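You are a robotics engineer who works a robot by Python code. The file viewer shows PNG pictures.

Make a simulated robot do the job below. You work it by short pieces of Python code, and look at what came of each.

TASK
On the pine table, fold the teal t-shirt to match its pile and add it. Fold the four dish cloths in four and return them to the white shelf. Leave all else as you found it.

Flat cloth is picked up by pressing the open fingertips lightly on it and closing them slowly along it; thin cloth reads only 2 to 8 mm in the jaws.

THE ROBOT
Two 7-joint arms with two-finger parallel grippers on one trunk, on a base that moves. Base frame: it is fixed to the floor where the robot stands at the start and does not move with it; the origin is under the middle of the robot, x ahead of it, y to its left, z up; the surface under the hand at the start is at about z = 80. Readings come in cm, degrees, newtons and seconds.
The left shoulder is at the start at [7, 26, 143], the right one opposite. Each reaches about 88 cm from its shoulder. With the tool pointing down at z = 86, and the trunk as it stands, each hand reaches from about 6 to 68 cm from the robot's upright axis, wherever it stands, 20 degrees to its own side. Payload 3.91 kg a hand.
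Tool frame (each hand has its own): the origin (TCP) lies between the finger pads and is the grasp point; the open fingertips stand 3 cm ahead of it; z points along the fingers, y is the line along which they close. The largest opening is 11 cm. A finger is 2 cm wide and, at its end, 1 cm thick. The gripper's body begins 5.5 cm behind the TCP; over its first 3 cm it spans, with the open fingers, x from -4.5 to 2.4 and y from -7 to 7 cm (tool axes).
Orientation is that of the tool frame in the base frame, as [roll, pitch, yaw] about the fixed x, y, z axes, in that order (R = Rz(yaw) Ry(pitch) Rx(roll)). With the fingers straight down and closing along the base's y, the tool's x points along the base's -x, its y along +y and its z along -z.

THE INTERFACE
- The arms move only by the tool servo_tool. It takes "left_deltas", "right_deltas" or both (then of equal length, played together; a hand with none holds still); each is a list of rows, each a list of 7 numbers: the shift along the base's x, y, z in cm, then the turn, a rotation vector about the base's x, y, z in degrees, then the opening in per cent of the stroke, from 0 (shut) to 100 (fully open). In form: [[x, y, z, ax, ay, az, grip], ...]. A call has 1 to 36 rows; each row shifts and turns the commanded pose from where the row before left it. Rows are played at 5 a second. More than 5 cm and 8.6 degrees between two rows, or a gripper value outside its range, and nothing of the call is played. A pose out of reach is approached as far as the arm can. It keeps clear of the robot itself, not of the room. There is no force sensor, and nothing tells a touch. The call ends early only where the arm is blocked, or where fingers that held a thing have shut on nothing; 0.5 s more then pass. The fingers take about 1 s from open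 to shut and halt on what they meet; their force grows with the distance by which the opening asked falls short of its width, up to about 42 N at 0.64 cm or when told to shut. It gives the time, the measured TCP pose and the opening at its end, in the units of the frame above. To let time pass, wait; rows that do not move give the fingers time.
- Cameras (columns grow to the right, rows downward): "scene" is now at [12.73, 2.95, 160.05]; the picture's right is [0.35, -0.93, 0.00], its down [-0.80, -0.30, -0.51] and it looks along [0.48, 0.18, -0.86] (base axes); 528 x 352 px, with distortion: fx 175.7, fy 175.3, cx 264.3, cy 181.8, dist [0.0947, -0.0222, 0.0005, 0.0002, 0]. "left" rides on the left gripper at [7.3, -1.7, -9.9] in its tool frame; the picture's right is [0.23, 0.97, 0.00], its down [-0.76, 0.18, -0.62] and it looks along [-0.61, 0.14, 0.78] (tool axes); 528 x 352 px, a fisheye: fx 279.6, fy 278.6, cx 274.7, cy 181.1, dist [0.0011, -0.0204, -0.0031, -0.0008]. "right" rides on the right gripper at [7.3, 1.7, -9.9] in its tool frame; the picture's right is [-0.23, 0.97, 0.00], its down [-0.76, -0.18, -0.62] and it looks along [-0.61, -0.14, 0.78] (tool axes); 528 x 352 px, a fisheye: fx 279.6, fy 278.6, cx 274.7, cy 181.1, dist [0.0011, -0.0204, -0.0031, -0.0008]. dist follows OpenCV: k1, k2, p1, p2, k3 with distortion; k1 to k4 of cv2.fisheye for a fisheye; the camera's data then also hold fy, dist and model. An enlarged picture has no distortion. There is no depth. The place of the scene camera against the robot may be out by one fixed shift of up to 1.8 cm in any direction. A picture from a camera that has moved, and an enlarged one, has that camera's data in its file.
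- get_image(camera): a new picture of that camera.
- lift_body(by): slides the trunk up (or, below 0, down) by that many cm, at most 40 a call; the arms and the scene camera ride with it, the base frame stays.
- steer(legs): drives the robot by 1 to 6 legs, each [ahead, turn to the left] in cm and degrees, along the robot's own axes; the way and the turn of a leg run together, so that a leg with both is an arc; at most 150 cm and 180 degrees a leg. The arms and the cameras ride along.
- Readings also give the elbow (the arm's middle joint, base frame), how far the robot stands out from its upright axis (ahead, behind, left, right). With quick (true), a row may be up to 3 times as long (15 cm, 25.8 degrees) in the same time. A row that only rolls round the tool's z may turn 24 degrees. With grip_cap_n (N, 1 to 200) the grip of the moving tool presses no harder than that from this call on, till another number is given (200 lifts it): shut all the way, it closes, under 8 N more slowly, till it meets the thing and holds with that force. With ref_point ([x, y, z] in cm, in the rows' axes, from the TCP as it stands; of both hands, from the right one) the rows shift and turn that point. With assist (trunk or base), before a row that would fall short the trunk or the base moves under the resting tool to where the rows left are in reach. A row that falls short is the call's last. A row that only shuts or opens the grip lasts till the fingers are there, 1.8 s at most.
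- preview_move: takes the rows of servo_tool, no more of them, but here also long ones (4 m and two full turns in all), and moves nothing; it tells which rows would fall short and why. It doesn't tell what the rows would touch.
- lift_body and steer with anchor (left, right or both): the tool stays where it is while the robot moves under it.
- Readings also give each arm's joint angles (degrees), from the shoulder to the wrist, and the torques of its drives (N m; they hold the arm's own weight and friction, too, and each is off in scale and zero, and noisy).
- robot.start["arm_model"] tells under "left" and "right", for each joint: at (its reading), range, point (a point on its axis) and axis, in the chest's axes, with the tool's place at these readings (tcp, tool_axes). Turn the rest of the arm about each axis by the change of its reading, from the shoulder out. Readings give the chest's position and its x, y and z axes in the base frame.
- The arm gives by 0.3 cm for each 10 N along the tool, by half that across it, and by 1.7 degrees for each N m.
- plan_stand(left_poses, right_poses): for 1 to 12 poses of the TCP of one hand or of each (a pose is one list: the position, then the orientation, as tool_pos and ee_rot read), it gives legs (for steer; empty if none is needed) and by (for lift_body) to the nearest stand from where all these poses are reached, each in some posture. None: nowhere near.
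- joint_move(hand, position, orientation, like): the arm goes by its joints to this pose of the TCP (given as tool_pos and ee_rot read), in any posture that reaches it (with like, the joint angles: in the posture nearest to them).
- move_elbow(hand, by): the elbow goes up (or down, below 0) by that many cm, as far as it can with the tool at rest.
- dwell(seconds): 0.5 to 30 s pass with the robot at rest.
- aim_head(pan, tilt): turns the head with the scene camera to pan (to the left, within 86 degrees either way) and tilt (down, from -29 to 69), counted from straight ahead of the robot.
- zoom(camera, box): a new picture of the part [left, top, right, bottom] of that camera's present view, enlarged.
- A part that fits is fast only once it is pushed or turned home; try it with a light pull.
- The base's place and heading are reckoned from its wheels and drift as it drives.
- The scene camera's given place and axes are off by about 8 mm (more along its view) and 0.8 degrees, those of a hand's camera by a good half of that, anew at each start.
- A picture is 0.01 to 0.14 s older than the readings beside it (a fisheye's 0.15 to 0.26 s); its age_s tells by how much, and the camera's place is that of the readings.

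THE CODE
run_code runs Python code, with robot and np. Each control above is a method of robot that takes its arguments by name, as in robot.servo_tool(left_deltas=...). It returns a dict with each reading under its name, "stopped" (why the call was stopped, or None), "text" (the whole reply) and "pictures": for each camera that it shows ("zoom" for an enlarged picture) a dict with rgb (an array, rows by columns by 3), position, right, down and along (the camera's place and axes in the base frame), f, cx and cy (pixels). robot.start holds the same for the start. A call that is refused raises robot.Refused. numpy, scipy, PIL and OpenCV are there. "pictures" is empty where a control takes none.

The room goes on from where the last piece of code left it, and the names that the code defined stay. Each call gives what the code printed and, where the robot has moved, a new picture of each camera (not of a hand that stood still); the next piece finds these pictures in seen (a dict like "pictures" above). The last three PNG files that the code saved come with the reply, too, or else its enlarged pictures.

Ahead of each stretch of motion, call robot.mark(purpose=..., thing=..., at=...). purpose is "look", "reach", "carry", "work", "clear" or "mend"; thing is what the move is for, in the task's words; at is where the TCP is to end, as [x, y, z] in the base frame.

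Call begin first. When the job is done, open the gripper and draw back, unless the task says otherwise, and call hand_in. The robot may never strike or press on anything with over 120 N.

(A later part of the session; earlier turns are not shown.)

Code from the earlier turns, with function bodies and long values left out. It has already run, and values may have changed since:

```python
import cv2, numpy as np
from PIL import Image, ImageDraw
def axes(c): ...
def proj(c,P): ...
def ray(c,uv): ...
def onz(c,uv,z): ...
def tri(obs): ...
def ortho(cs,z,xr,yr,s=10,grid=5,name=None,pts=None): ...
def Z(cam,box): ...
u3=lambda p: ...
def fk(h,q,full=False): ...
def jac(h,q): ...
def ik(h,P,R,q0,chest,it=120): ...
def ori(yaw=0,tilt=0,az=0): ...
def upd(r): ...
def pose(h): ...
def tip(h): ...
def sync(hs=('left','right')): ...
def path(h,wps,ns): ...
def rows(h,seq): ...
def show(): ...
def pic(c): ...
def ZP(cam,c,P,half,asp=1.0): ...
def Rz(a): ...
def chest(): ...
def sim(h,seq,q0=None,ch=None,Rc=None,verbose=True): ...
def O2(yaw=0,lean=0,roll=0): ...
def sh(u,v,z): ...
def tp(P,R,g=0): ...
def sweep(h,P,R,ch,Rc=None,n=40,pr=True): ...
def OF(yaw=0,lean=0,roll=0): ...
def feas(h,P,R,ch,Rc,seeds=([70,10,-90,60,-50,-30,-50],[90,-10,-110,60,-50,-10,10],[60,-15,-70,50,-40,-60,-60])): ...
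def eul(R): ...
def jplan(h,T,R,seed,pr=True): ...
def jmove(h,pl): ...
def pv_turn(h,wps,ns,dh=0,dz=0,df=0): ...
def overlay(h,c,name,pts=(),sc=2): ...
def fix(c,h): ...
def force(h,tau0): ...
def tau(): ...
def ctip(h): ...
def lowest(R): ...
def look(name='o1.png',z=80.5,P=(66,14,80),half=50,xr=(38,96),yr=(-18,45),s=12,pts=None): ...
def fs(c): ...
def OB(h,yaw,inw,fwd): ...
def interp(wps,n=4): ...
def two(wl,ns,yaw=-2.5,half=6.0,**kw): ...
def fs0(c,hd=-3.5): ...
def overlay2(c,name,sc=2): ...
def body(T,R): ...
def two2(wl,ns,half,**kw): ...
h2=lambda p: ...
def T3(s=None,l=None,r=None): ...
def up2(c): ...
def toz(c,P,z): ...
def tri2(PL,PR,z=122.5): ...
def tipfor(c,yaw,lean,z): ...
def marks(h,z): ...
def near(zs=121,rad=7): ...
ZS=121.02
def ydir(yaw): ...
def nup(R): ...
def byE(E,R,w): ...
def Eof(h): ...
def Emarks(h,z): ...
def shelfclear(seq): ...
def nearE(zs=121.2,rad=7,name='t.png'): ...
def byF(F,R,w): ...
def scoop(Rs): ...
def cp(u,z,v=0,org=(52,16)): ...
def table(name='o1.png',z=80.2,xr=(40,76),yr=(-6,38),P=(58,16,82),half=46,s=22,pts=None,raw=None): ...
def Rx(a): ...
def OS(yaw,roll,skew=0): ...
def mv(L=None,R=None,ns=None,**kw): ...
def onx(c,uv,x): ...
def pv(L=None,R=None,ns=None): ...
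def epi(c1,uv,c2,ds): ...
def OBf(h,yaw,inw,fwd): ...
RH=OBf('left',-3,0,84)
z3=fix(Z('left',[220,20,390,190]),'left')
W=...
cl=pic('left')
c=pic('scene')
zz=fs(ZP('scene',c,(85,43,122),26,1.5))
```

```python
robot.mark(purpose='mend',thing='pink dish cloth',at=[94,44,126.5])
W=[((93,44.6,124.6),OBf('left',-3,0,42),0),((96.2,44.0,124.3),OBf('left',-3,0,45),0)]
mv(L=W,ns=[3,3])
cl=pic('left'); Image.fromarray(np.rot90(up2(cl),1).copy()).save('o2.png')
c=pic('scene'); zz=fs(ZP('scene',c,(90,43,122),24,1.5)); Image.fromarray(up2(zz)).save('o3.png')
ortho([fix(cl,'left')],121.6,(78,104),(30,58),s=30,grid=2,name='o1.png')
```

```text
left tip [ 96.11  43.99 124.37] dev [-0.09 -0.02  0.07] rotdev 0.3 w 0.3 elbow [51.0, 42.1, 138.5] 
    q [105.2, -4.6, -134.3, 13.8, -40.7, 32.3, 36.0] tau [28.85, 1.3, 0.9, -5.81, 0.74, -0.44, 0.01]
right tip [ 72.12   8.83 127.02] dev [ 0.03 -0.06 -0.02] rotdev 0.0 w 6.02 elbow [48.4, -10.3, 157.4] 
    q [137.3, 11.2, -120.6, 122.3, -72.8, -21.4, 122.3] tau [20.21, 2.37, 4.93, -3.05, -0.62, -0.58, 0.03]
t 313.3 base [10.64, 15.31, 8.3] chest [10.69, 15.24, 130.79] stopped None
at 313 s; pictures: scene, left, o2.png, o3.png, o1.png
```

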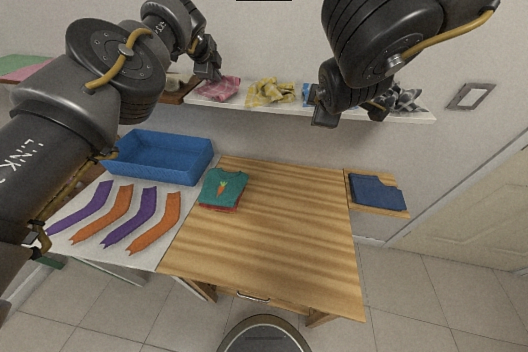

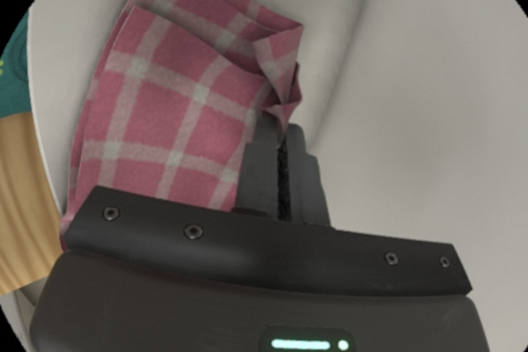

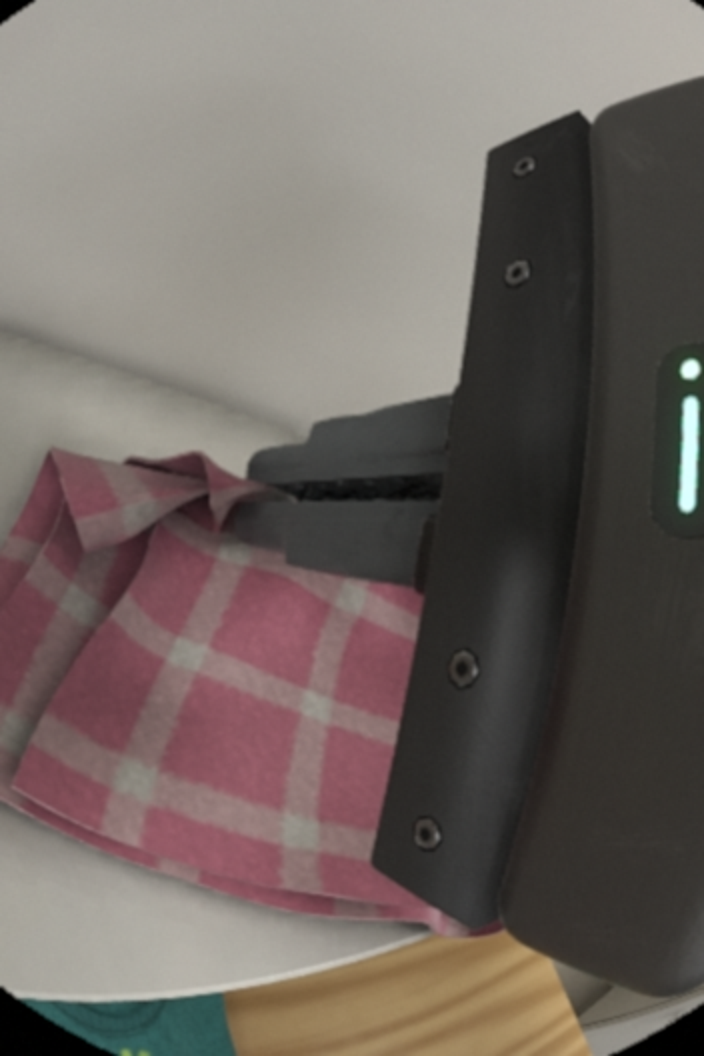

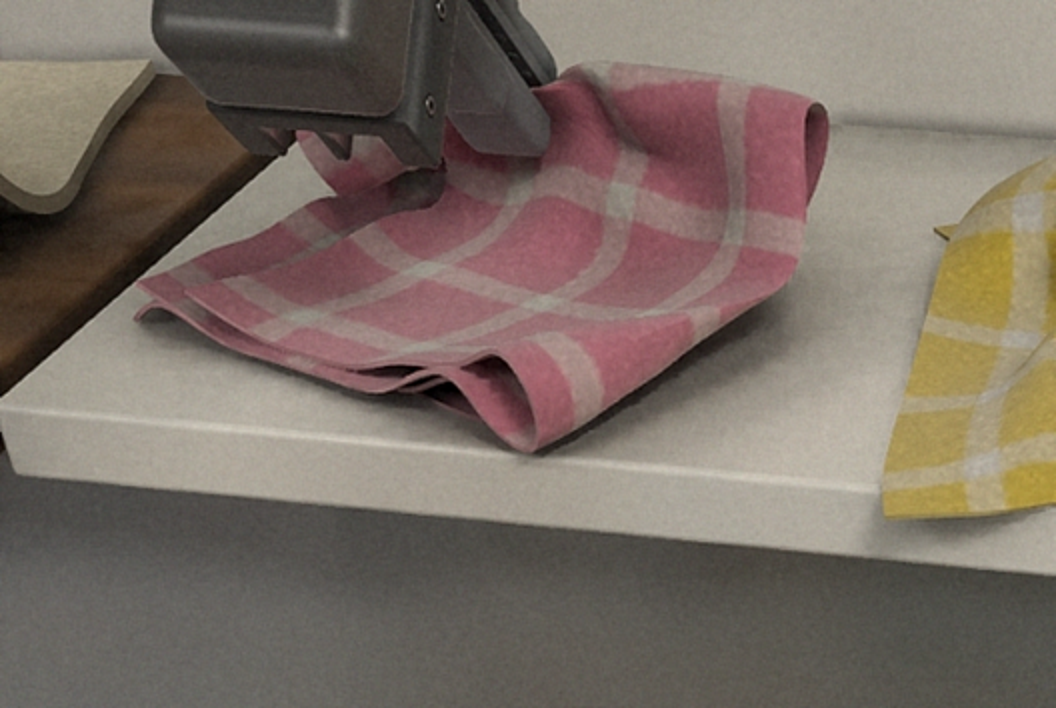

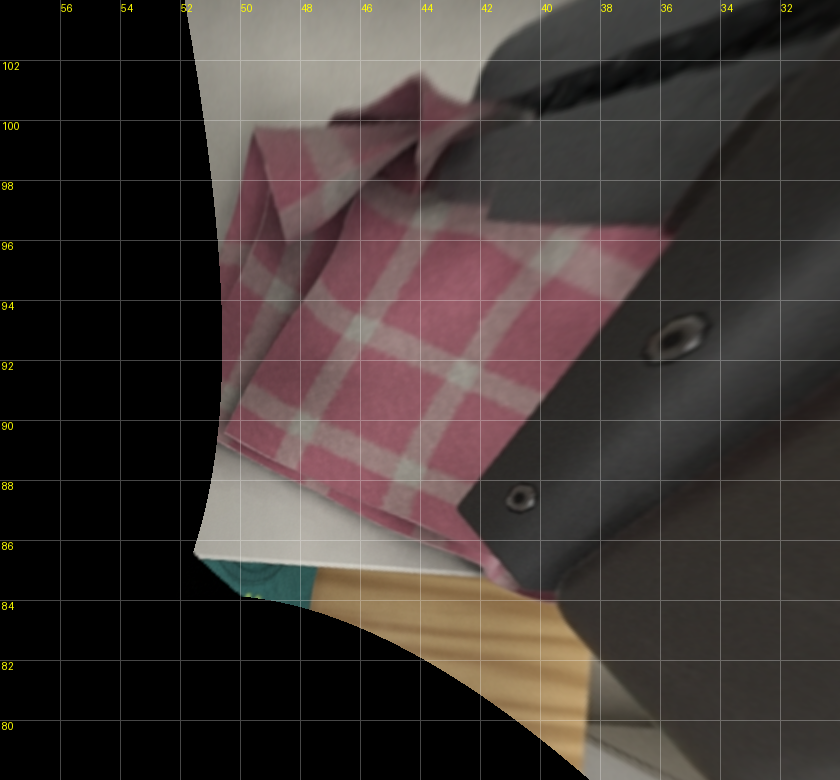

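```python
robot.mark(purpose='mend',thing='pink dish cloth',at=[94,45,126.5])
for yaw,roll,x in ((18,46,96.0),(18,48,96.0),(14,47,96.0),(18,48,95.5)):
    W=[((x,45.6,124.6),OBf('left',yaw,0,roll),0)]
    t=pv(L=W,ns=[6]); print(yaw,roll,x,t[:150], sim('left',path('left',W,[6]))[-1][0].round(0))
    if 'every row' in t: break
mv(L=W,ns=[6])
cl=pic('left'); Image.fromarray(np.rot90(up2(cl),1).copy()).save('o2.png')
c=pic('scene'); zz=fs(ZP('scene',c,(90,43,122),24,1.5)); Image.fromarray(up2(zz)).save('o3.png')
```

```text
18 46 96.0 rows 6 max step 0.1 cm 3.5 deg every row is in reach [ 106.   -9. -145.   15.  -47.   26.   58.]
left tip [ 95.73  45.26 124.52] dev [-0.32 -0.18 -0.08] rotdev 4.1 w 0.3 elbow [50.9, 39.8, 138.6] 
    q [105.9, -8.8, -145.6, 15.3, -43.8, 28.8, 56.6] tau [29.44, 2.27, 0.62, -5.71, 0.39, -0.52, 0.09]
right tip [ 72.1    8.85 127.04] dev [ 0.01 -0.05  0.  ] rotdev 0.1 w 6.02 elbow [48.5, -10.3, 157.4] 
    q [137.2, 11.1, -120.6, 122.4, -72.8, -21.5, 122.4] tau [19.52, 1.99, 4.89, -3.03, -0.7, -0.61, 0.0]
t 315.0 base [10.64, 15.31, 8.3] chest [10.67, 15.25, 130.87] stopped None
at 315 s; pictures: scene, left, o2.png, o3.png
```

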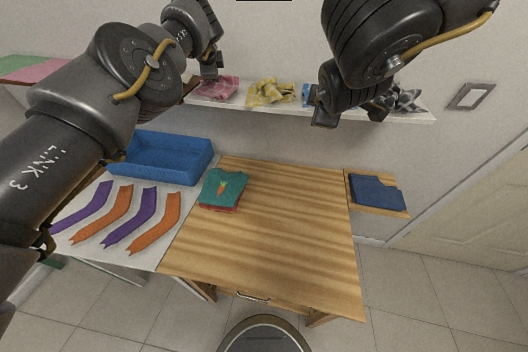

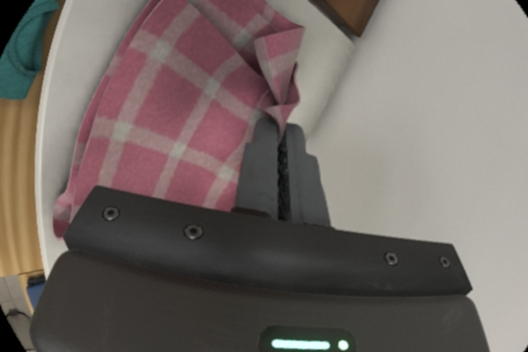

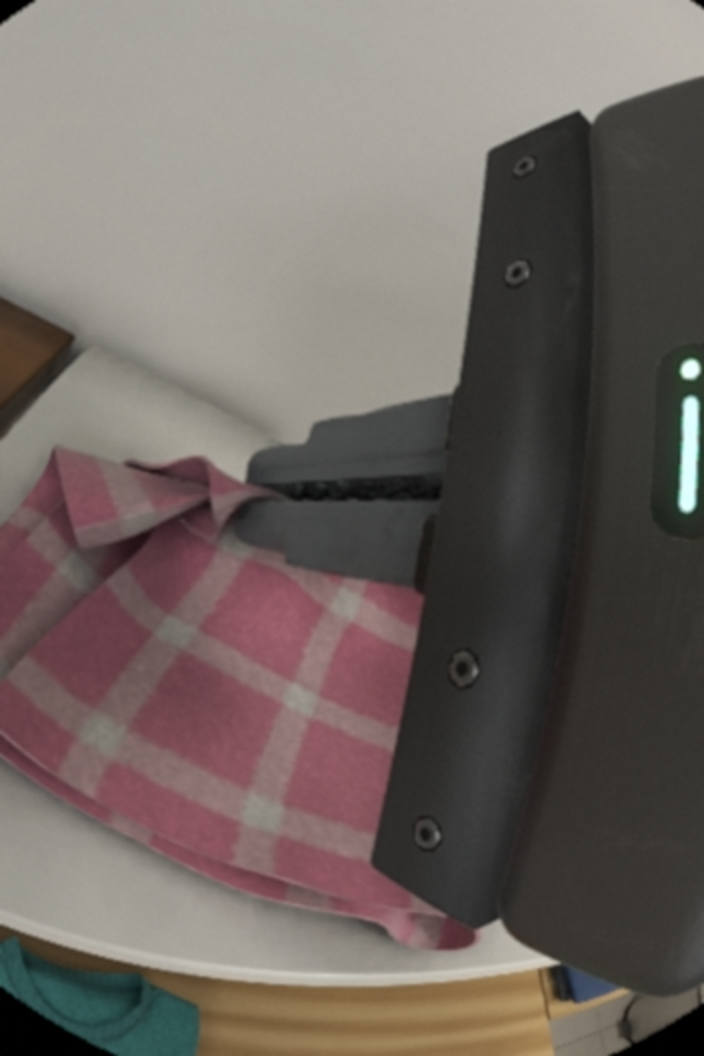

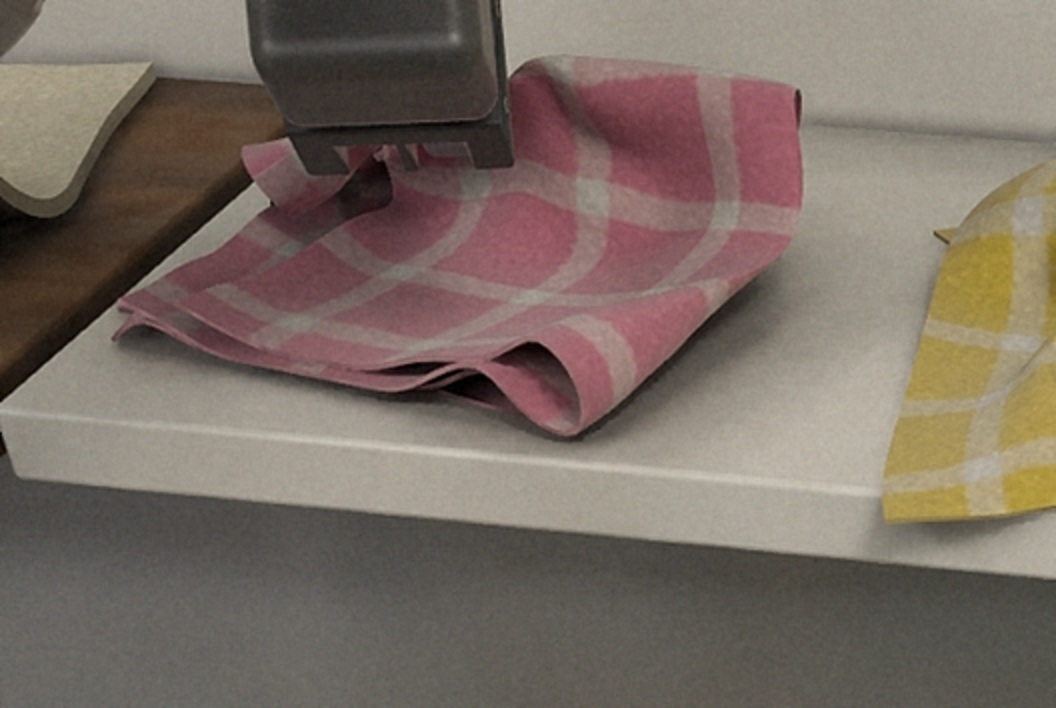

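```python
robot.mark(purpose='clear',thing='pink dish cloth',at=[79,40,132])
Rr=OBf('left',16,0,46)
mv(L=[((95.6,45.4,125.2),Rr,2.2),((95.0,45.3,127),Rr,4.5),((92,44.6,131),OBf('left',10,0,48),6),((81,39,129.5),OBf('left',-15,0,55),8)],ns=[3,3,3,5])
cl=pic('left'); Image.fromarray(np.rot90(up2(cl),1).copy()).save('o2.png')
c=pic('scene'); zz=fs(ZP('scene',c,(92,40,122),26,1.5)); Image.fromarray(up2(zz)).save('o3.png')
```

```text
left tip [ 80.62  38.74 129.51] dev [-0.34 -0.11  0.01] rotdev 4.0 w 8.0 elbow [40.5, 62.3, 148.6] 
    q [123.3, 29.7, -114.3, 93.7, -37.9, -7.1, 41.1] tau [21.8, -0.73, 6.32, -3.94, 0.88, -0.42, 0.06]
right tip [ 72.06   8.89 127.05] dev [-0.03  0.    0.01] rotdev 0.0 w 6.02 elbow [48.4, -10.3, 157.4] 
    q [137.3, 11.2, -120.6, 122.3, -72.8, -21.4, 122.3] tau [20.64, 1.55, 4.88, -3.7, -0.66, -0.56, 0.03]
t 318.9 base [10.64, 15.31, 8.3] chest [10.63, 15.3, 130.8] stopped None
at 319 s; pictures: scene, left, o2.png, o3.png
```

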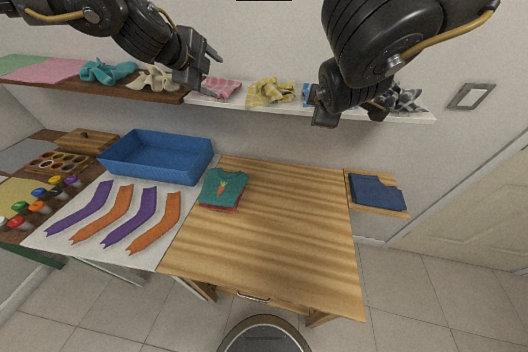

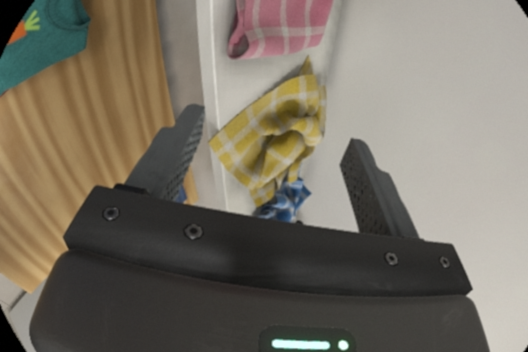

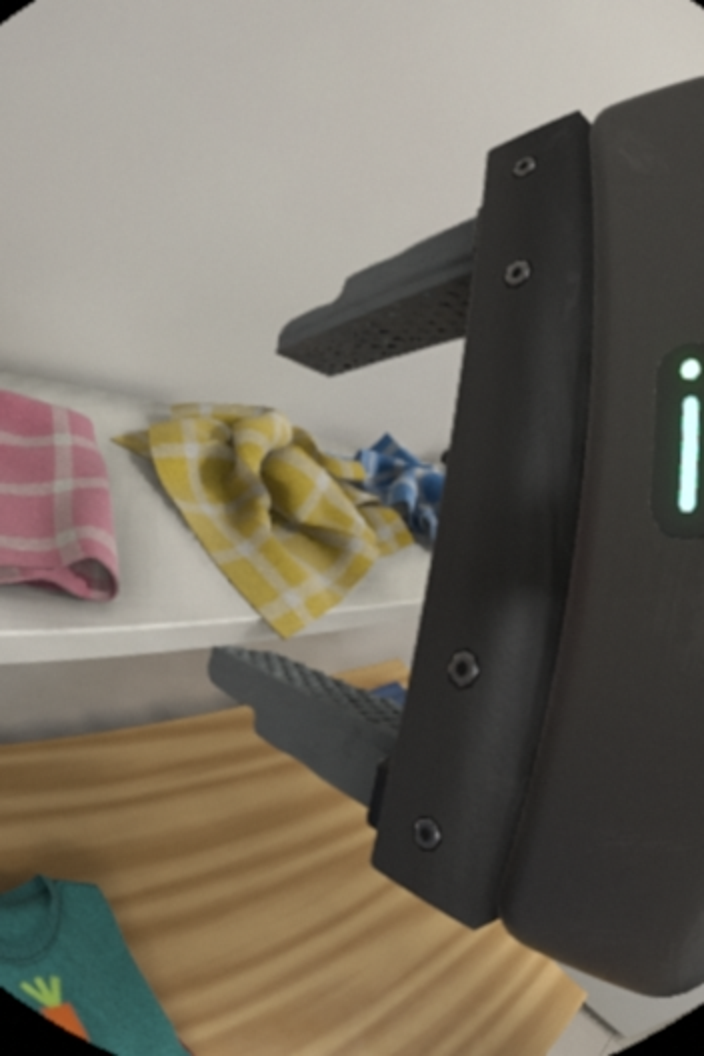

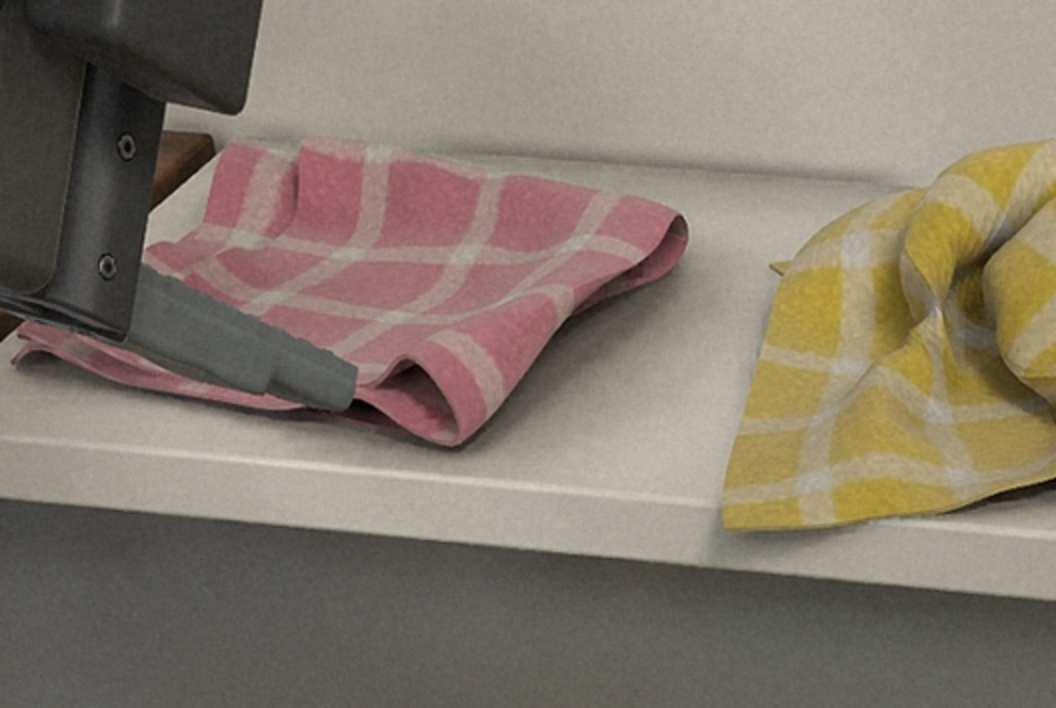

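```python
sync()
cr=pic('right'); z2=fix(ZP('right',cr,(89,19,122),48,1.0),'right'); Image.fromarray(np.rot90(up2(z2),-1).copy()).save('o2.png')
c=pic('scene'); z1=fs(ZP('scene',c,(90,22,122),18,1.5)); Image.fromarray(up2(z1)).save('o1.png')
cl=pic('left'); z3=fix(ZP('left',cl,(89,24,122),62,1.0),'left'); Image.fromarray(np.rot90(up2(z3),1).copy()).save('o3.png')
```

```text
at 319 s; pictures: o2.png, o1.png, o3.png
```

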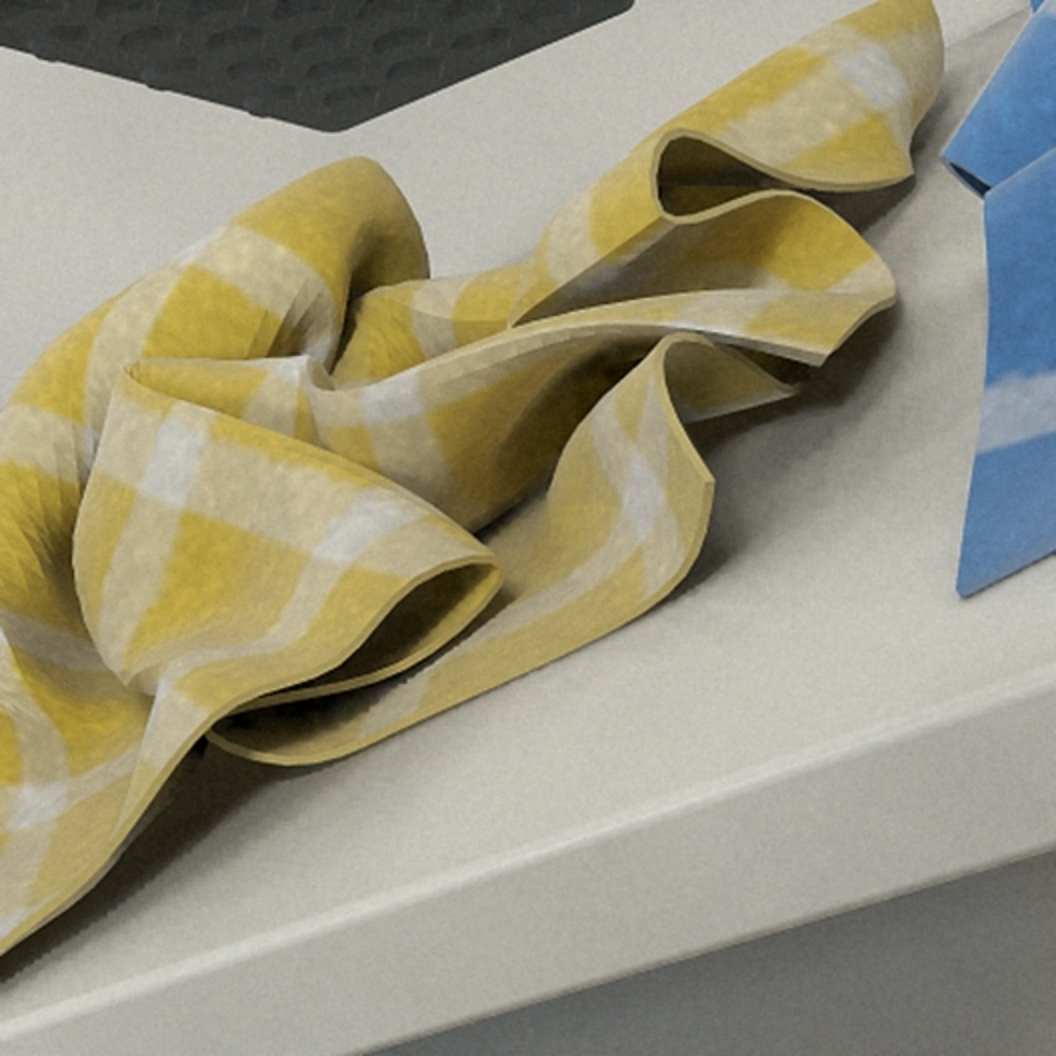

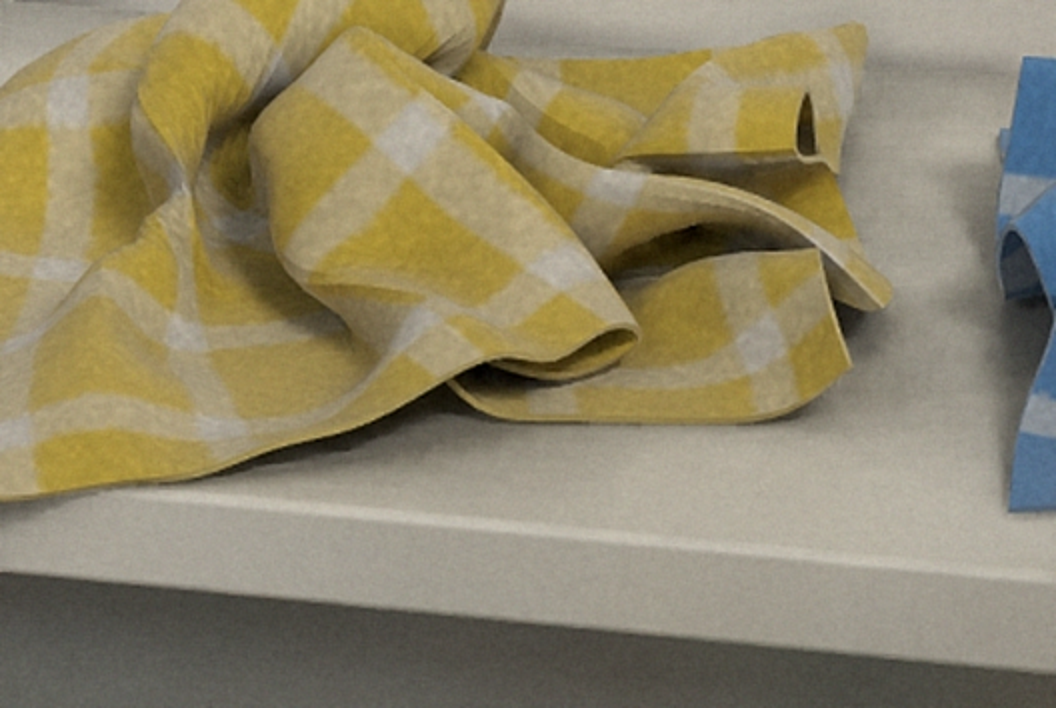

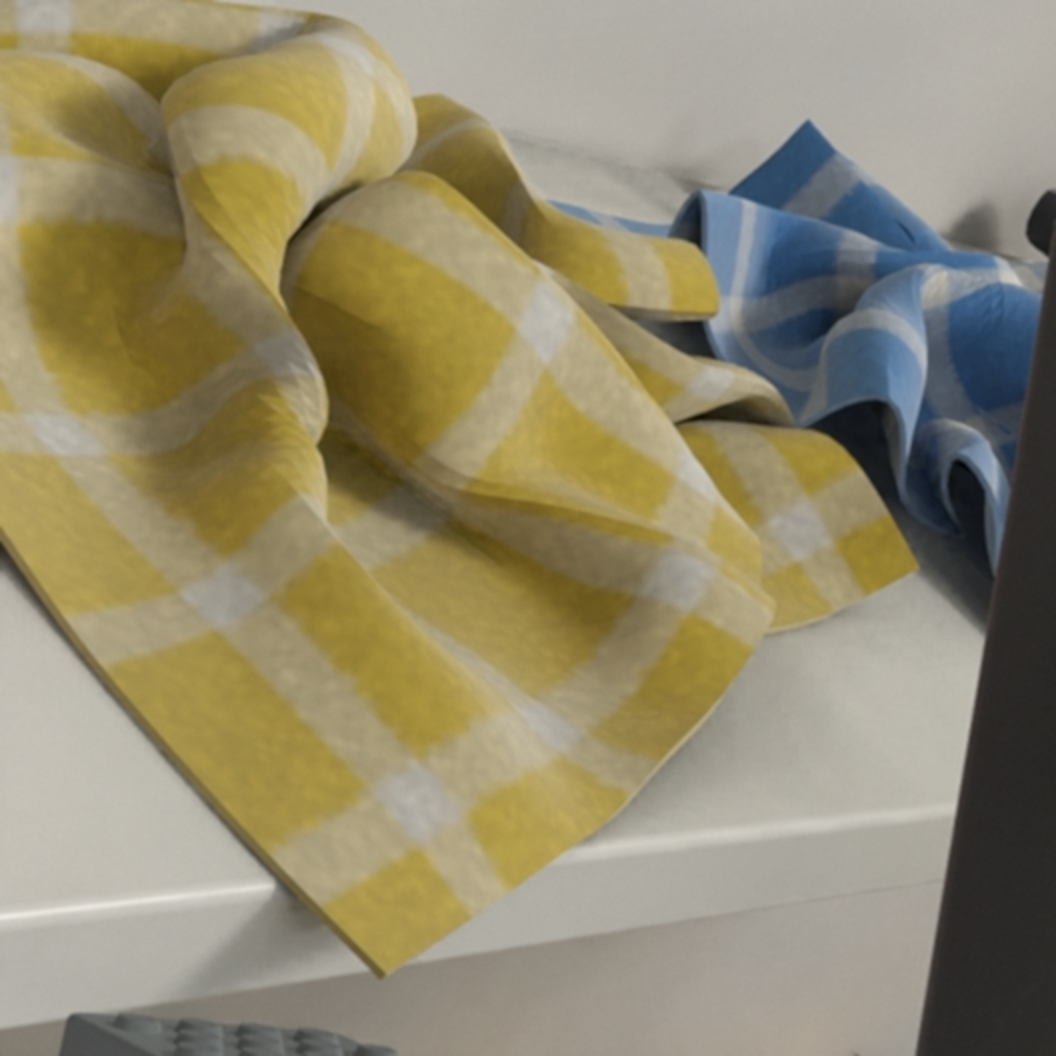

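```python
def uR(c,x,y): H=c['rgb'].shape[0]*2; return (y/2-0.25,(H-1-x)/2-0.25)
def uL(c,x,y): W=c['rgb'].shape[1]*2; return ((W-1-y)/2-0.25,x/2-0.25)
def uS(x,y): return (x/2-0.25,y/2-0.25)
print('FR',tri([(z2,uR(z2,712,482)),(z3,uL(z3,918,568))]),tri([(z2,uR(z2,712,482)),(z3,uL(z3,918,568)),(z1,uS(851,366))]))
print('ridge',tri([(z2,uR(z2,665,340)),(z1,uS(820,250))]))
print('pleat',tri([(z2,uR(z2,500,570)),(z1,uS(640,335))]))
for p in [(290,765),(450,700),(630,620),(685,575)]: print('edge',onz(z2,uR(z2,*p),121.2)[0].round(1))
print('blueFL',tri([(z2,uR(z2,960,597)),(z1,uS(1009,510))]),onz(z2,uR(z2,960,597),121.2))
for p in [(100,985),(500,832),(1000,655)]: print('shelf',onz(z2,uR(z2,*p),121.0)[0].round(2))
for p in [(383,977),(500,900),(620,815),(280,875),(100,660)]: print('L',onz(z3,uL(z3,*p),121.1)[0].round(1))
for p in [(50,912),(250,888),(700,838),(930,815)]: print('shelfL',onz(z3,uL(z3,*p),121.0)[0].round(2))
```

```text
FR (array([ 87.12,  15.45, 122.11]), [0.11, 0.11]) (array([ 87.11,  15.54, 122.07]), [0.09, 0.16, 0.14])
ridge (array([ 89.85,  16.37, 122.81]), [0.02, 0.02])
pleat (array([ 88.99,  19.39, 121.45]), [0.04, 0.04])
edge [ 86.4  21.7 121.2]
edge [ 86.3  19.3 121.2]
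edge [ 86.4  16.8 121.2]
edge [ 87.   16.3 121.2]
blueFL (array([ 84.69,  12.74, 120.76]), [0.0, 0.0]) [[ 83.73  12.32 121.2 ]]
shelf [ 83.05  23.2  121.  ]
shelf [ 83.01  17.53 121.  ]
shelf [ 82.69  11.83 121.  ]
L [ 82.3  31.8 121.1]
L [ 82.9  29.3 121.1]
L [ 83.9  26.1 121.1]
L [ 83.9  32.1 121.1]
L [ 87.5  32.2 121.1]
shelfL [ 84.    34.97 121.  ]
shelfL [ 83.84  32.46 121.  ]
shelfL [ 83.31  24.9  121.  ]
shelfL [ 82.88  19.5  121.  ]
at 319 s; pictures: none, as the robot has not moved
```

```python
def XE(y): return 81.9+0.059*y
def chk(h,W,ns,dh=0,q0=None,every=None):
    s=path(h,W,ns); ch,Rc=chest(); o=sim(h,s,q0=q0,Rc=Rz(dh)@Rc); t=np.cumsum(ns)-1
    for k,i in enumerate(t):
        seg=o[(t[k-1]+1 if k else 0):i+1]
        print(h,k,np.round(W[k][0],1),o[i][0].round(0),'err',round(max(a[1] for a in seg),2))
    return o
def c2(u,z,v,org,yw): return np.array([org[0],org[1],0])+Rz(yw)@np.array([u,v,z],float)
org=(49.5,-1.8); yw=-3
for h,sg,O,E,yaw in (('left',1,OBf,(85.3,30.6),-10),('right',-1,OBf,(88.7,17),25),('right',-1,OB,(88.7,17),25)):
    W=[byE([E[0],E[1],123.5],O(h,yaw,0,58),9),byE([XE(E[1]),E[1],121],O(h,yaw,0,78),5),byE([XE(E[1]),E[1],121],O(h,yaw,0,78),0),
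       (c2(24,128,20+sg*10,org,yw),O(h,3,18,55),0),(c2(8,120,8+sg*12,org,yw),O(h,0,18,25),0),(c2(-1.5,107,sg*12.8,org,yw),O(h,yw,18,2),0),(c2(14.5,92.3,sg*13.1,org,yw),O(h,yw,18,-5),0),(c2(2,82,sg*13.1,org,yw),O(h,yw,14,39),0)]
    if h=='right': W+=[((51,-20,86),OS(-3,40),3),((53,-13.8,80),OS(-3,88),3)]
    chk(h,W,[8]*len(W)); print()
```

```text
left 0 [ 83.   31.  119.7] [ 113.   16. -116.   93.  -38.  -28.   54.] err 0.0
left 1 [ 83.2  30.7 118.6] [ 106.   19. -126.  100.   -5.  -53.   36.] err 0.01
left 2 [ 83.7  30.6 121. ] [ 108.   19. -123.   99.  -10.  -51.   39.] err 0.01
left 3 [ 75.   26.9 128. ] [ 122.   20. -107.  106.  -48.  -23.   72.] err 0.0
left 4 [ 58.5  17.8 120. ] [ 123.    9. -100.  117.  -58.   -1.  101.] err 0.0
left 5 [ 48.7  11.1 107. ] [ 109.   -2. -103.  114.  -53.    5.  107.] err 0.0
left 6 [64.7 10.5 92.3] [  91.  -14. -121.   59.  -46.   27.   73.] err 0.01
left 7 [52.2 11.2 82. ] [  75.  -15. -133.  101.  -42.  -62.   91.] err 0.01

right 0 [ 86.5  16.  119.7] [ 117.   19. -126.   93.  -30.  -25.   55.] err 0.01
right 1 [ 82.4  16.8 118.6] [ 111.   22. -133.  108.   -1.  -58.   39.] err 0.02
right 2 [ 82.9  17.  121. ] [ 113.   22. -130.  108.   -7.  -55.   42.] err 0.02
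right 3 [ 74.    6.9 128. ] [ 134.   35. -120.  124.  -48.  -25.   81.] err 0.0
right 4 [ 57.3  -6.2 120. ] [ 159.   51. -145.  142.  -44.    4.   87.] err 0.66
right 5 [ 47.3 -14.5 107. ] [ 145.   76. -145.  142.  -62.   12.   75.] err 3.05
right 6 [ 63.3 -15.6  92.3] [ 107.   53. -143.  100.  -37.   18.   58.] err 0.52
right 7 [ 50.8 -15.   82. ] [  53.   65. -140.  125.   52.  -44.  -14.] err 0.02
right 8 [ 51 -20  86] [  92.   78. -145.  105.  -16.   22.  -55.] err 0.02
right 9 [ 53.  -13.8  80. ] [ 20.  48. -82.  46.  42.  84. -23.] err 0.02

right 0 [ 86.5  16.  119.7] [ 60.   4. -12.  86. -77. -71. 169.] err 0.13
right 1 [ 82.4  16.8 118.6] [ 49.  21. -44. 108. -11. -61. 143.] err 0.02
right 2 [ 82.9  17.  121. ] [ 51.  20. -39. 108. -19. -62. 147.] err 0.02
right 3 [ 74.    6.9 128. ] [  48.  -14.    4.  124.   -0. -113.   88.] err 2.72
right 4 [ 57.3  -6.2 120. ] [  23.  -21.   20.  142.  -11. -113.   85.] err 18.23
right 5 [ 47.3 -14.5 107. ] [   6.   46.  -41.  142.   82. -113.   81.] err 21.17
right 6 [ 63.3 -15.6  92.3] [  24.   -5.   37.   97.   -6. -113.   75.] err 17.15
right 7 [ 50.8 -15.   82. ] [   6.  -21.   48.  124.   82. -108.  -35.] err 7.32
right 8 [ 51 -20  86] [  22.  -14.   72.  101.   -5. -113.  132.] err 12.36
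right 9 [ 53.  -13.8  80. ] [  31.   25.   90.    4.   21. -113.  102.] err 14.61
at 319 s; pictures: none, as the robot has not moved
```

```python
for dh,ox in ((0,52),(5,52)):
  org=(ox,-1.8); yw=-3
  for h,sg,O,E,yaw in (('left',1,OBf,(85.3,30.6),-10),('right',-1,OBf,(88.7,17),25)):
    W=[byE([E[0],E[1],123.5],O(h,yaw,0,58),9),byE([XE(E[1]),E[1],121],O(h,yaw,0,78),0),
       (c2(22,126,20+sg*10,org,yw),O(h,3,18,55),0),(c2(8,117,8+sg*12,org,yw),O(h,0,18,25),0),(c2(-1.5,107,sg*12.8,org,yw),O(h,yw,16,2),0),(c2(14.5,92.3,sg*13.1,org,yw),O(h,yw,18,-5),0),(c2(2,82,sg*13.1,org,yw),O(h,yw,14,39),0)]
    if h=='right': W+=[((ox+2,-19,84),OS(-3,40),3),((ox+3.5,-13.8,80),OS(-3,88),3),((ox+3,-22.3,90.3),OS(-3,18),0),((ox+4,-4.5,82.3),OS(-3,-45),0),((ox+5,-19,88),OS(-3,30),0),((ox+6.5,-17,80.6),OS(-3,88),0),((ox+6.5,-13.8,80.6),OS(-3,88),0),((62,-4,108),OS(-38,45),0),((76,23,130),OS(-93,40),0),((96,23,124.5),OS(-93,45),0)]
    chk(h,W,[8]*len(W),dh=dh); print()
```

```text
left 0 [ 83.   31.  119.7] [ 113.   16. -116.   93.  -38.  -29.   54.] err 0.02
left 1 [ 83.7  30.6 121. ] [ 108.   19. -123.   99.  -10.  -51.   39.] err 0.01
left 2 [ 75.5  27.  126. ] [ 120.   20. -108.  106.  -46.  -25.   71.] err 0.0
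left 3 [ 61.   17.8 117. ] [ 119.    8. -103.  113.  -56.   -4.   96.] err 0.0
left 4 [ 51.2  11.1 107. ] [ 109.   -3. -103.  108.  -55.    8.  103.] err 0.0
left 5 [67.2 10.5 92.3] [  90.  -18. -124.   49.  -47.   34.   69.] err 0.02
left 6 [54.7 11.2 82. ] [  76.  -13. -133.   99.  -37.  -58.   84.] err 0.01

right 0 [ 86.5  16.  119.7] [ 117.   19. -126.   93.  -30.  -25.   55.] err 0.01
right 1 [ 82.9  17.  121. ] [ 114.   22. -131.  108.   -7.  -55.   43.] err 0.01
right 2 [ 74.5   7.  126. ] [ 132.   35. -121.  124.  -46.  -28.   79.] err 0.01
right 3 [ 59.8  -6.2 117. ] [ 141.   57. -128.  140.  -55.   -2.   85.] err 0.0
right 4 [ 49.8 -14.5 107. ] [ 143.   70. -145.  142.  -59.    9.   77.] err 1.17
right 5 [ 65.8 -15.6  92.3] [ 106.   50. -143.   94.  -37.   22.   57.] err 0.0
right 6 [ 53.3 -15.   82. ] [  59.   64. -141.  123.   44.  -44.   -6.] err 0.02
right 7 [ 54 -19  84] [  87.   71. -145.   99.   -9.   24.  -51.] err 0.01
right 8 [ 55.5 -13.8  80. ] [ 22.  45. -80.  41.  35.  87. -25.] err 0.02
right 9 [ 55.  -22.3  90.3] [ 109.   73. -145.  112.  -41.    5.  -45.] err 0.01
right 10 [56.  -4.5 82.3] [  81.   -8. -145.   82.  -80.    8.   12.] err 0.02
right 11 [ 57 -19  88] [  98.   70. -142.  104.  -26.   15.  -47.] err 0.02
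right 12 [ 58.5 -17.   80.6] [ 26.  41. -75.  27.  22.  98. -33.] err 0.01
right 13 [ 58.5 -13.8  80.6] [ 26.  44. -79.  37.  27.  89. -30.] err 0.0
right 14 [ 62  -4 108] [ 93.  73. -98. 135. -42. -15.  11.] err 0.01
right 15 [ 76  23 130] [ 127.   -6. -105.   73.  -82.    0.   87.] err 0.02
right 16 [ 96.   23.  124.5] [ 108.  -21. -145.   17.  -53.   24.   68.] err 2.05

left 0 [ 83.   31.  119.7] [ 111.   10. -114.   87.  -36.  -25.   52.] err 0.02
left 1 [ 83.7  30.6 121. ] [ 107.   12. -122.   93.   -9.  -48.   38.] err 0.0
left 2 [ 75.5  27.  126. ] [ 118.   14. -106.  101.  -44.  -23.   67.] err 0.0
left 3 [ 61.   17.8 117. ] [ 117.    4. -100.  108.  -56.   -2.   91.] err 0.0
left 4 [ 51.2  11.1 107. ] [ 108.   -8. -102.  103.  -56.   10.   99.] err 0.0
left 5 [67.2 10.5 92.3] [  88.  -21. -120.   47.  -49.   31.   64.] err 1.84
left 6 [54.7 11.2 82. ] [  71.  -11. -126.   95.  -33.  -58.   67.] err 0.61

right 0 [ 86.5  16.  119.7] [ 119.   26. -126.   99.  -33.  -28.   56.] err 0.01
right 1 [ 82.9  17.  121. ] [ 114.   30. -131.  113.   -8.  -59.   41.] err 0.01
right 2 [ 74.5   7.  126. ] [ 135.   41. -123.  128.  -51.  -29.   82.] err 0.02
right 3 [ 59.8  -6.2 117. ] [ 156.   60. -145.  142.  -51.   -0.   84.] err 0.92
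right 4 [ 49.8 -14.5 107. ] [ 151.   82. -145.  142.  -72.   13.   75.] err 2.73
right 5 [ 65.8 -15.6  92.3] [ 108.   59. -144.   98.  -39.   19.   55.] err 0.28
right 6 [ 53.3 -15.   82. ] [  54.   68. -142.  124.   54.  -42.  -11.] err 0.02
right 7 [ 54 -19  84] [  87.   79. -145.  101.  -10.   24.  -54.] err 0.02
right 8 [ 55.5 -13.8  80. ] [ 14.  47. -72.  41.  44.  88. -19.] err 0.02
right 9 [ 55.  -22.3  90.3] [ 109.   84. -140.  114.  -48.    3.  -48.] err 0.02
right 10 [56.  -4.5 82.3] [  80.   -1. -142.   87.  -81.    5.   16.] err 0.02
right 11 [ 57 -19  88] [  99.   80. -140.  107.  -30.   14.  -50.] err 0.02
right 12 [ 58.5 -17.   80.6] [ 18.  45. -66.  29.  30.  98. -27.] err 0.01
right 13 [ 58.5 -13.8  80.6] [ 18.  46. -71.  38.  36.  90. -23.] err 0.02
right 14 [ 62  -4 108] [ 88.  81. -93. 139. -43. -16.  11.] err 0.01
right 15 [ 76  23 130] [ 144.   -8. -137.   87.  -52.   18.  106.] err 0.21
right 16 [ 96.   23.  124.5] [ 108.  -17. -145.   17.  -56.   24.   66.] err 0.29
at 319 s; pictures: none, as the robot has not moved
```

```python
robot.mark(purpose='reach',thing='yellow dish cloth',at=[81,31.5,121])
RL=OBf('left',-10,0,60); RR=OBf('right',22,0,60)
EL=np.array([85.4,30.6,ZS]); ER=np.array([88.8,17.0,ZS])
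Lw=[byE([82.8,33.5,128],RL,9),byE([84.6,31,124.5],RL,9),byE(EL+[0,0,2.2],RL,9)]
Rw=[byE([81.5,14,126.5],OBf('right',18,0,58),8.5),byE([85.8,16,124.6],RR,9),byE(ER+[0,0,2.8],RR,9)]
for h,w in (('left',Lw),('right',Rw)): print(shelfclear(path(h,w,[4,3,3])))
mv(L=Lw,R=Rw,ns=[4,3,3])
def Emk(h,z=121.2):
    p,R=pose(h); Q=np.array([Eof(h)+s*R[:,0] for s in(-1,0,1)]); Q[:,2]=z; return Q
def hview(h,name,box=None,pts=None):
    box=box or ([170,20,400,250] if h=='left' else [128,20,358,250])
    z=fix(Z(h,box),h); I=Image.fromarray(up2(z)); D=ImageDraw.Draw(I)
    if pts is not None:
        for u in (proj(z,np.array(pts))+0.25)*2: D.ellipse([u[0]-5,u[1]-5,u[0]+5,u[1]+5],outline='red',width=2)
    Image.fromarray(np.rot90(np.array(I),1 if h=='left' else -1).copy()).save(name); return z
zl=hview('left','o1.png',pts=Emk('left')); zr=hview('right','o2.png',pts=Emk('right'))
```

```text
[6.6 5.9 5.5 5.5 5.  4.2 3.5 2.9 2.4 2.2]
[10.   8.2  6.7  5.1  3.6  2.2  1.7  1.4  1.2  0.8]
left tip [ 83.25  30.98 119.3 ] dev [ 0.06 -0.01 -0.02] rotdev 0.2 w 9.07 elbow [47.1, 55.0, 143.6] 
    q [112.4, 16.4, -117.5, 93.6, -35.2, -30.9, 54.0] tau [23.91, 1.51, 5.86, -3.1, 0.59, -0.8, 0.14]
right tip [ 86.79  16.16 119.91] dev [ 0.08  0.01 -0.01] rotdev 0.1 w 8.82 elbow [56.2, -14.2, 145.1] 
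    q [115.4, 18.8, -122.5, 93.6, -34.2, -29.9, 57.2] tau [27.15, 0.84, 8.21, -3.19, 1.03, -0.66, 0.04]
t 321.4 base [10.64, 15.31, 8.3] chest [10.69, 15.24, 130.82] stopped None
at 321 s; pictures: scene, right, left, o1.png, o2.png
```

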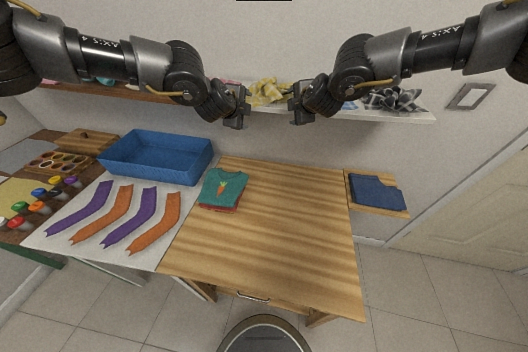

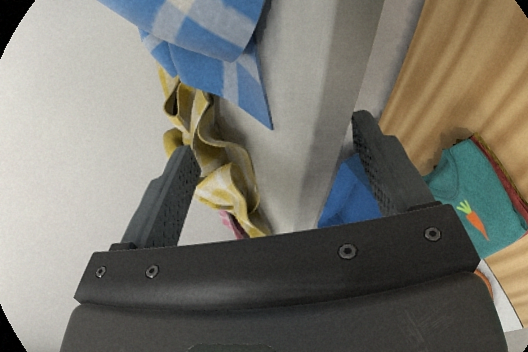

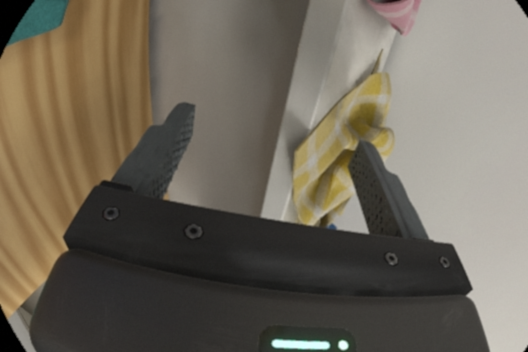

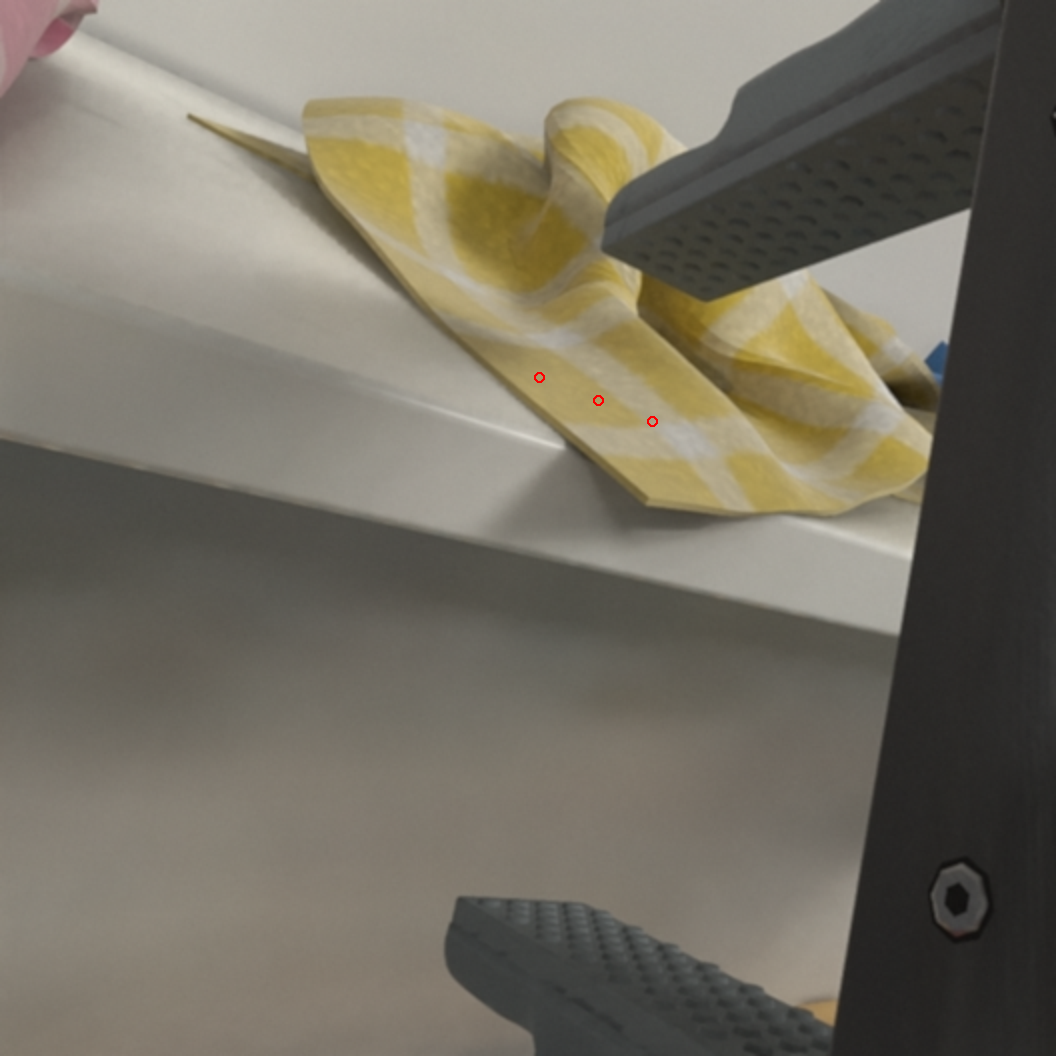

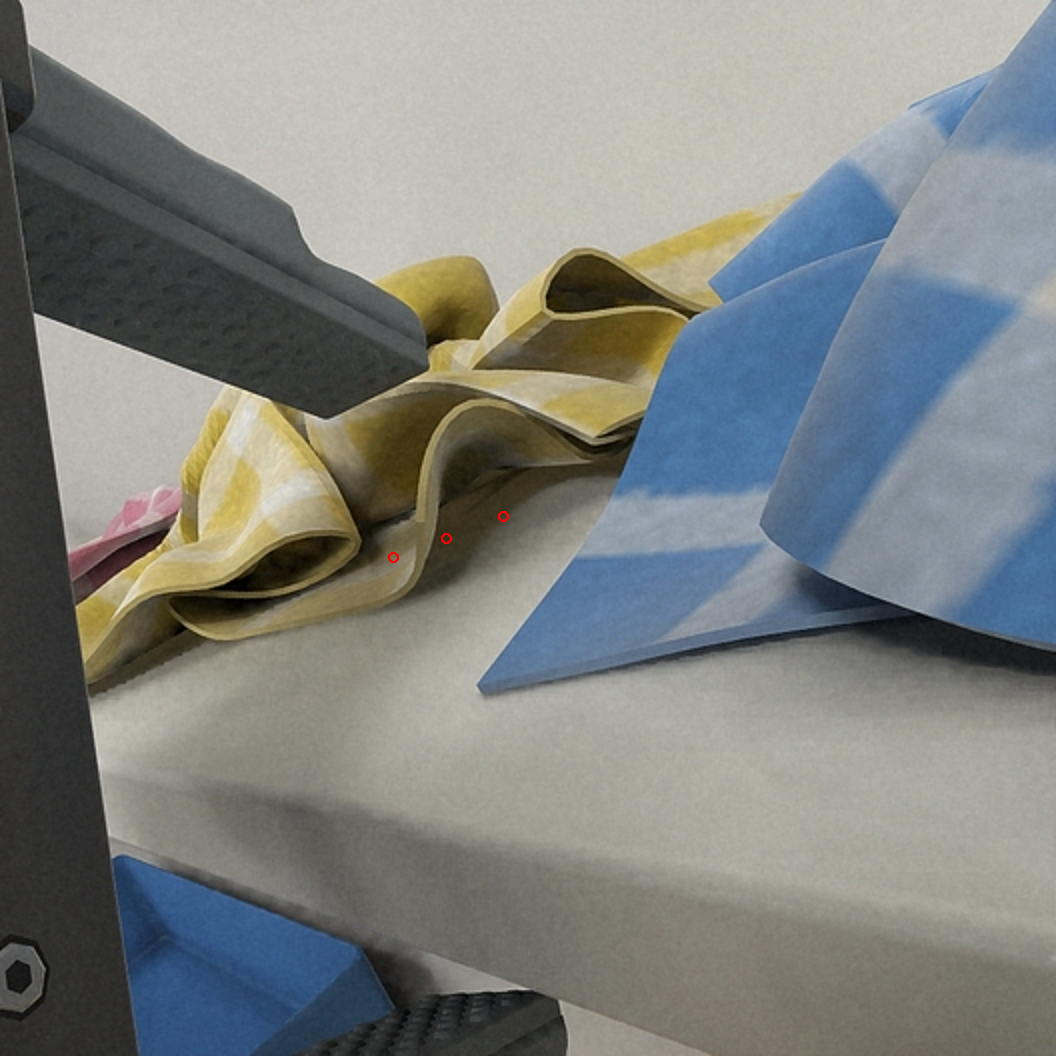

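```python
def camclear(h,seq):
    out=[]
    sy=-1.7 if h=='left' else 1.7
    for P,R,g in seq:
        F=np.array([[7.3+a,sy+b,-9.9+c] for a in(-2,3) for b in(-2.2,2.2) for c in(-3,1.5)])@R.T+P
        dx=XE(F[:,1])-F[:,0]; dz=np.maximum(F[:,2]-121.0,118.3-F[:,2])
        out.append(np.where((dx>0)&(dz>0),np.hypot(dx,dz),np.maximum(dx,dz)).min())
    return np.array(out).round(1)
robot.mark(purpose='reach',thing='yellow dish cloth',at=[81,31,119.5])
EL=np.array([85.2,30.6,ZS]); ER=np.array([88.9,17.0,ZS]); pz=np.array([0,0,-0.15])
RL2=OBf('left',-10,0,76); RR2=OBf('right',20,0,76)
Lw=[byE(EL+pz,RL,9),byE(EL+pz,RL,9),byE([XE(30.6)+0.35,30.6,ZS-0.1],RL2,5)]
Rw=[byE(ER+pz,RR,9),byE(ER+pz,RR,9),byE([XE(16.6)+0.35,16.6,ZS-0.1],RR2,5)]
for h,w in (('left',Lw),('right',Rw)): s=path(h,w,[3,1,7]); print(shelfclear(s),camclear(h,s))
assert camclear('right',path('right',Rw,[3,1,7])).min()>0.5
mv(L=Lw,R=Rw,ns=[3,1,7]); print(Eof('left'),Eof('right'))
zl=hview('left','o1.png'); zr=hview('right','o2.png')
c=pic('scene'); z1=fs(ZP('scene',c,(85,24,121),22,1.5)); Image.fromarray(up2(z1)).save('o3.png')
```

```text
[ 1.   0.2 -0.1 -0.1 -0.3 -0.3 -0.4 -0.4 -0.3 -0.2 -0.1] [ 9.6  9.4  9.4  9.4  9.5  9.7  9.8  9.9  9.9 10.  10. ]
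[ 1.3  0.3 -0.1 -0.1 -0.3 -0.3 -0.4 -0.4 -0.3 -0.2 -0.1] [2.4 2.3 2.1 2.1 1.9 1.9 2.3 3.  3.9 5.  6.2]
left tip [ 83.43  30.73 118.67] dev [-0.03  0.04  0.16] rotdev 0.4 w 5.07 elbow [47.7, 56.6, 139.9] 
    q [107.1, 18.4, -125.1, 98.9, -8.4, -51.0, 39.4] tau [21.36, 0.44, 5.1, -1.72, 0.38, 0.35, 0.04]
right tip [ 82.64  16.41 118.72] dev [-0.03  0.01  0.21] rotdev 0.3 w 5.04 elbow [57.2, -15.5, 141.6] 
    q [110.1, 20.9, -125.6, 107.7, -20.1, -60.3, 51.5] tau [22.64, -0.36, 6.85, -1.56, 0.5, -0.11, 0.01]
t 324.3 base [10.63, 15.31, 8.3] chest [10.58, 15.26, 130.83] stopped None
[ 84.02  30.63 121.13] [ 83.2   16.62 121.17]
at 324 s; pictures: scene, right, left, o1.png, o2.png, o3.png
```

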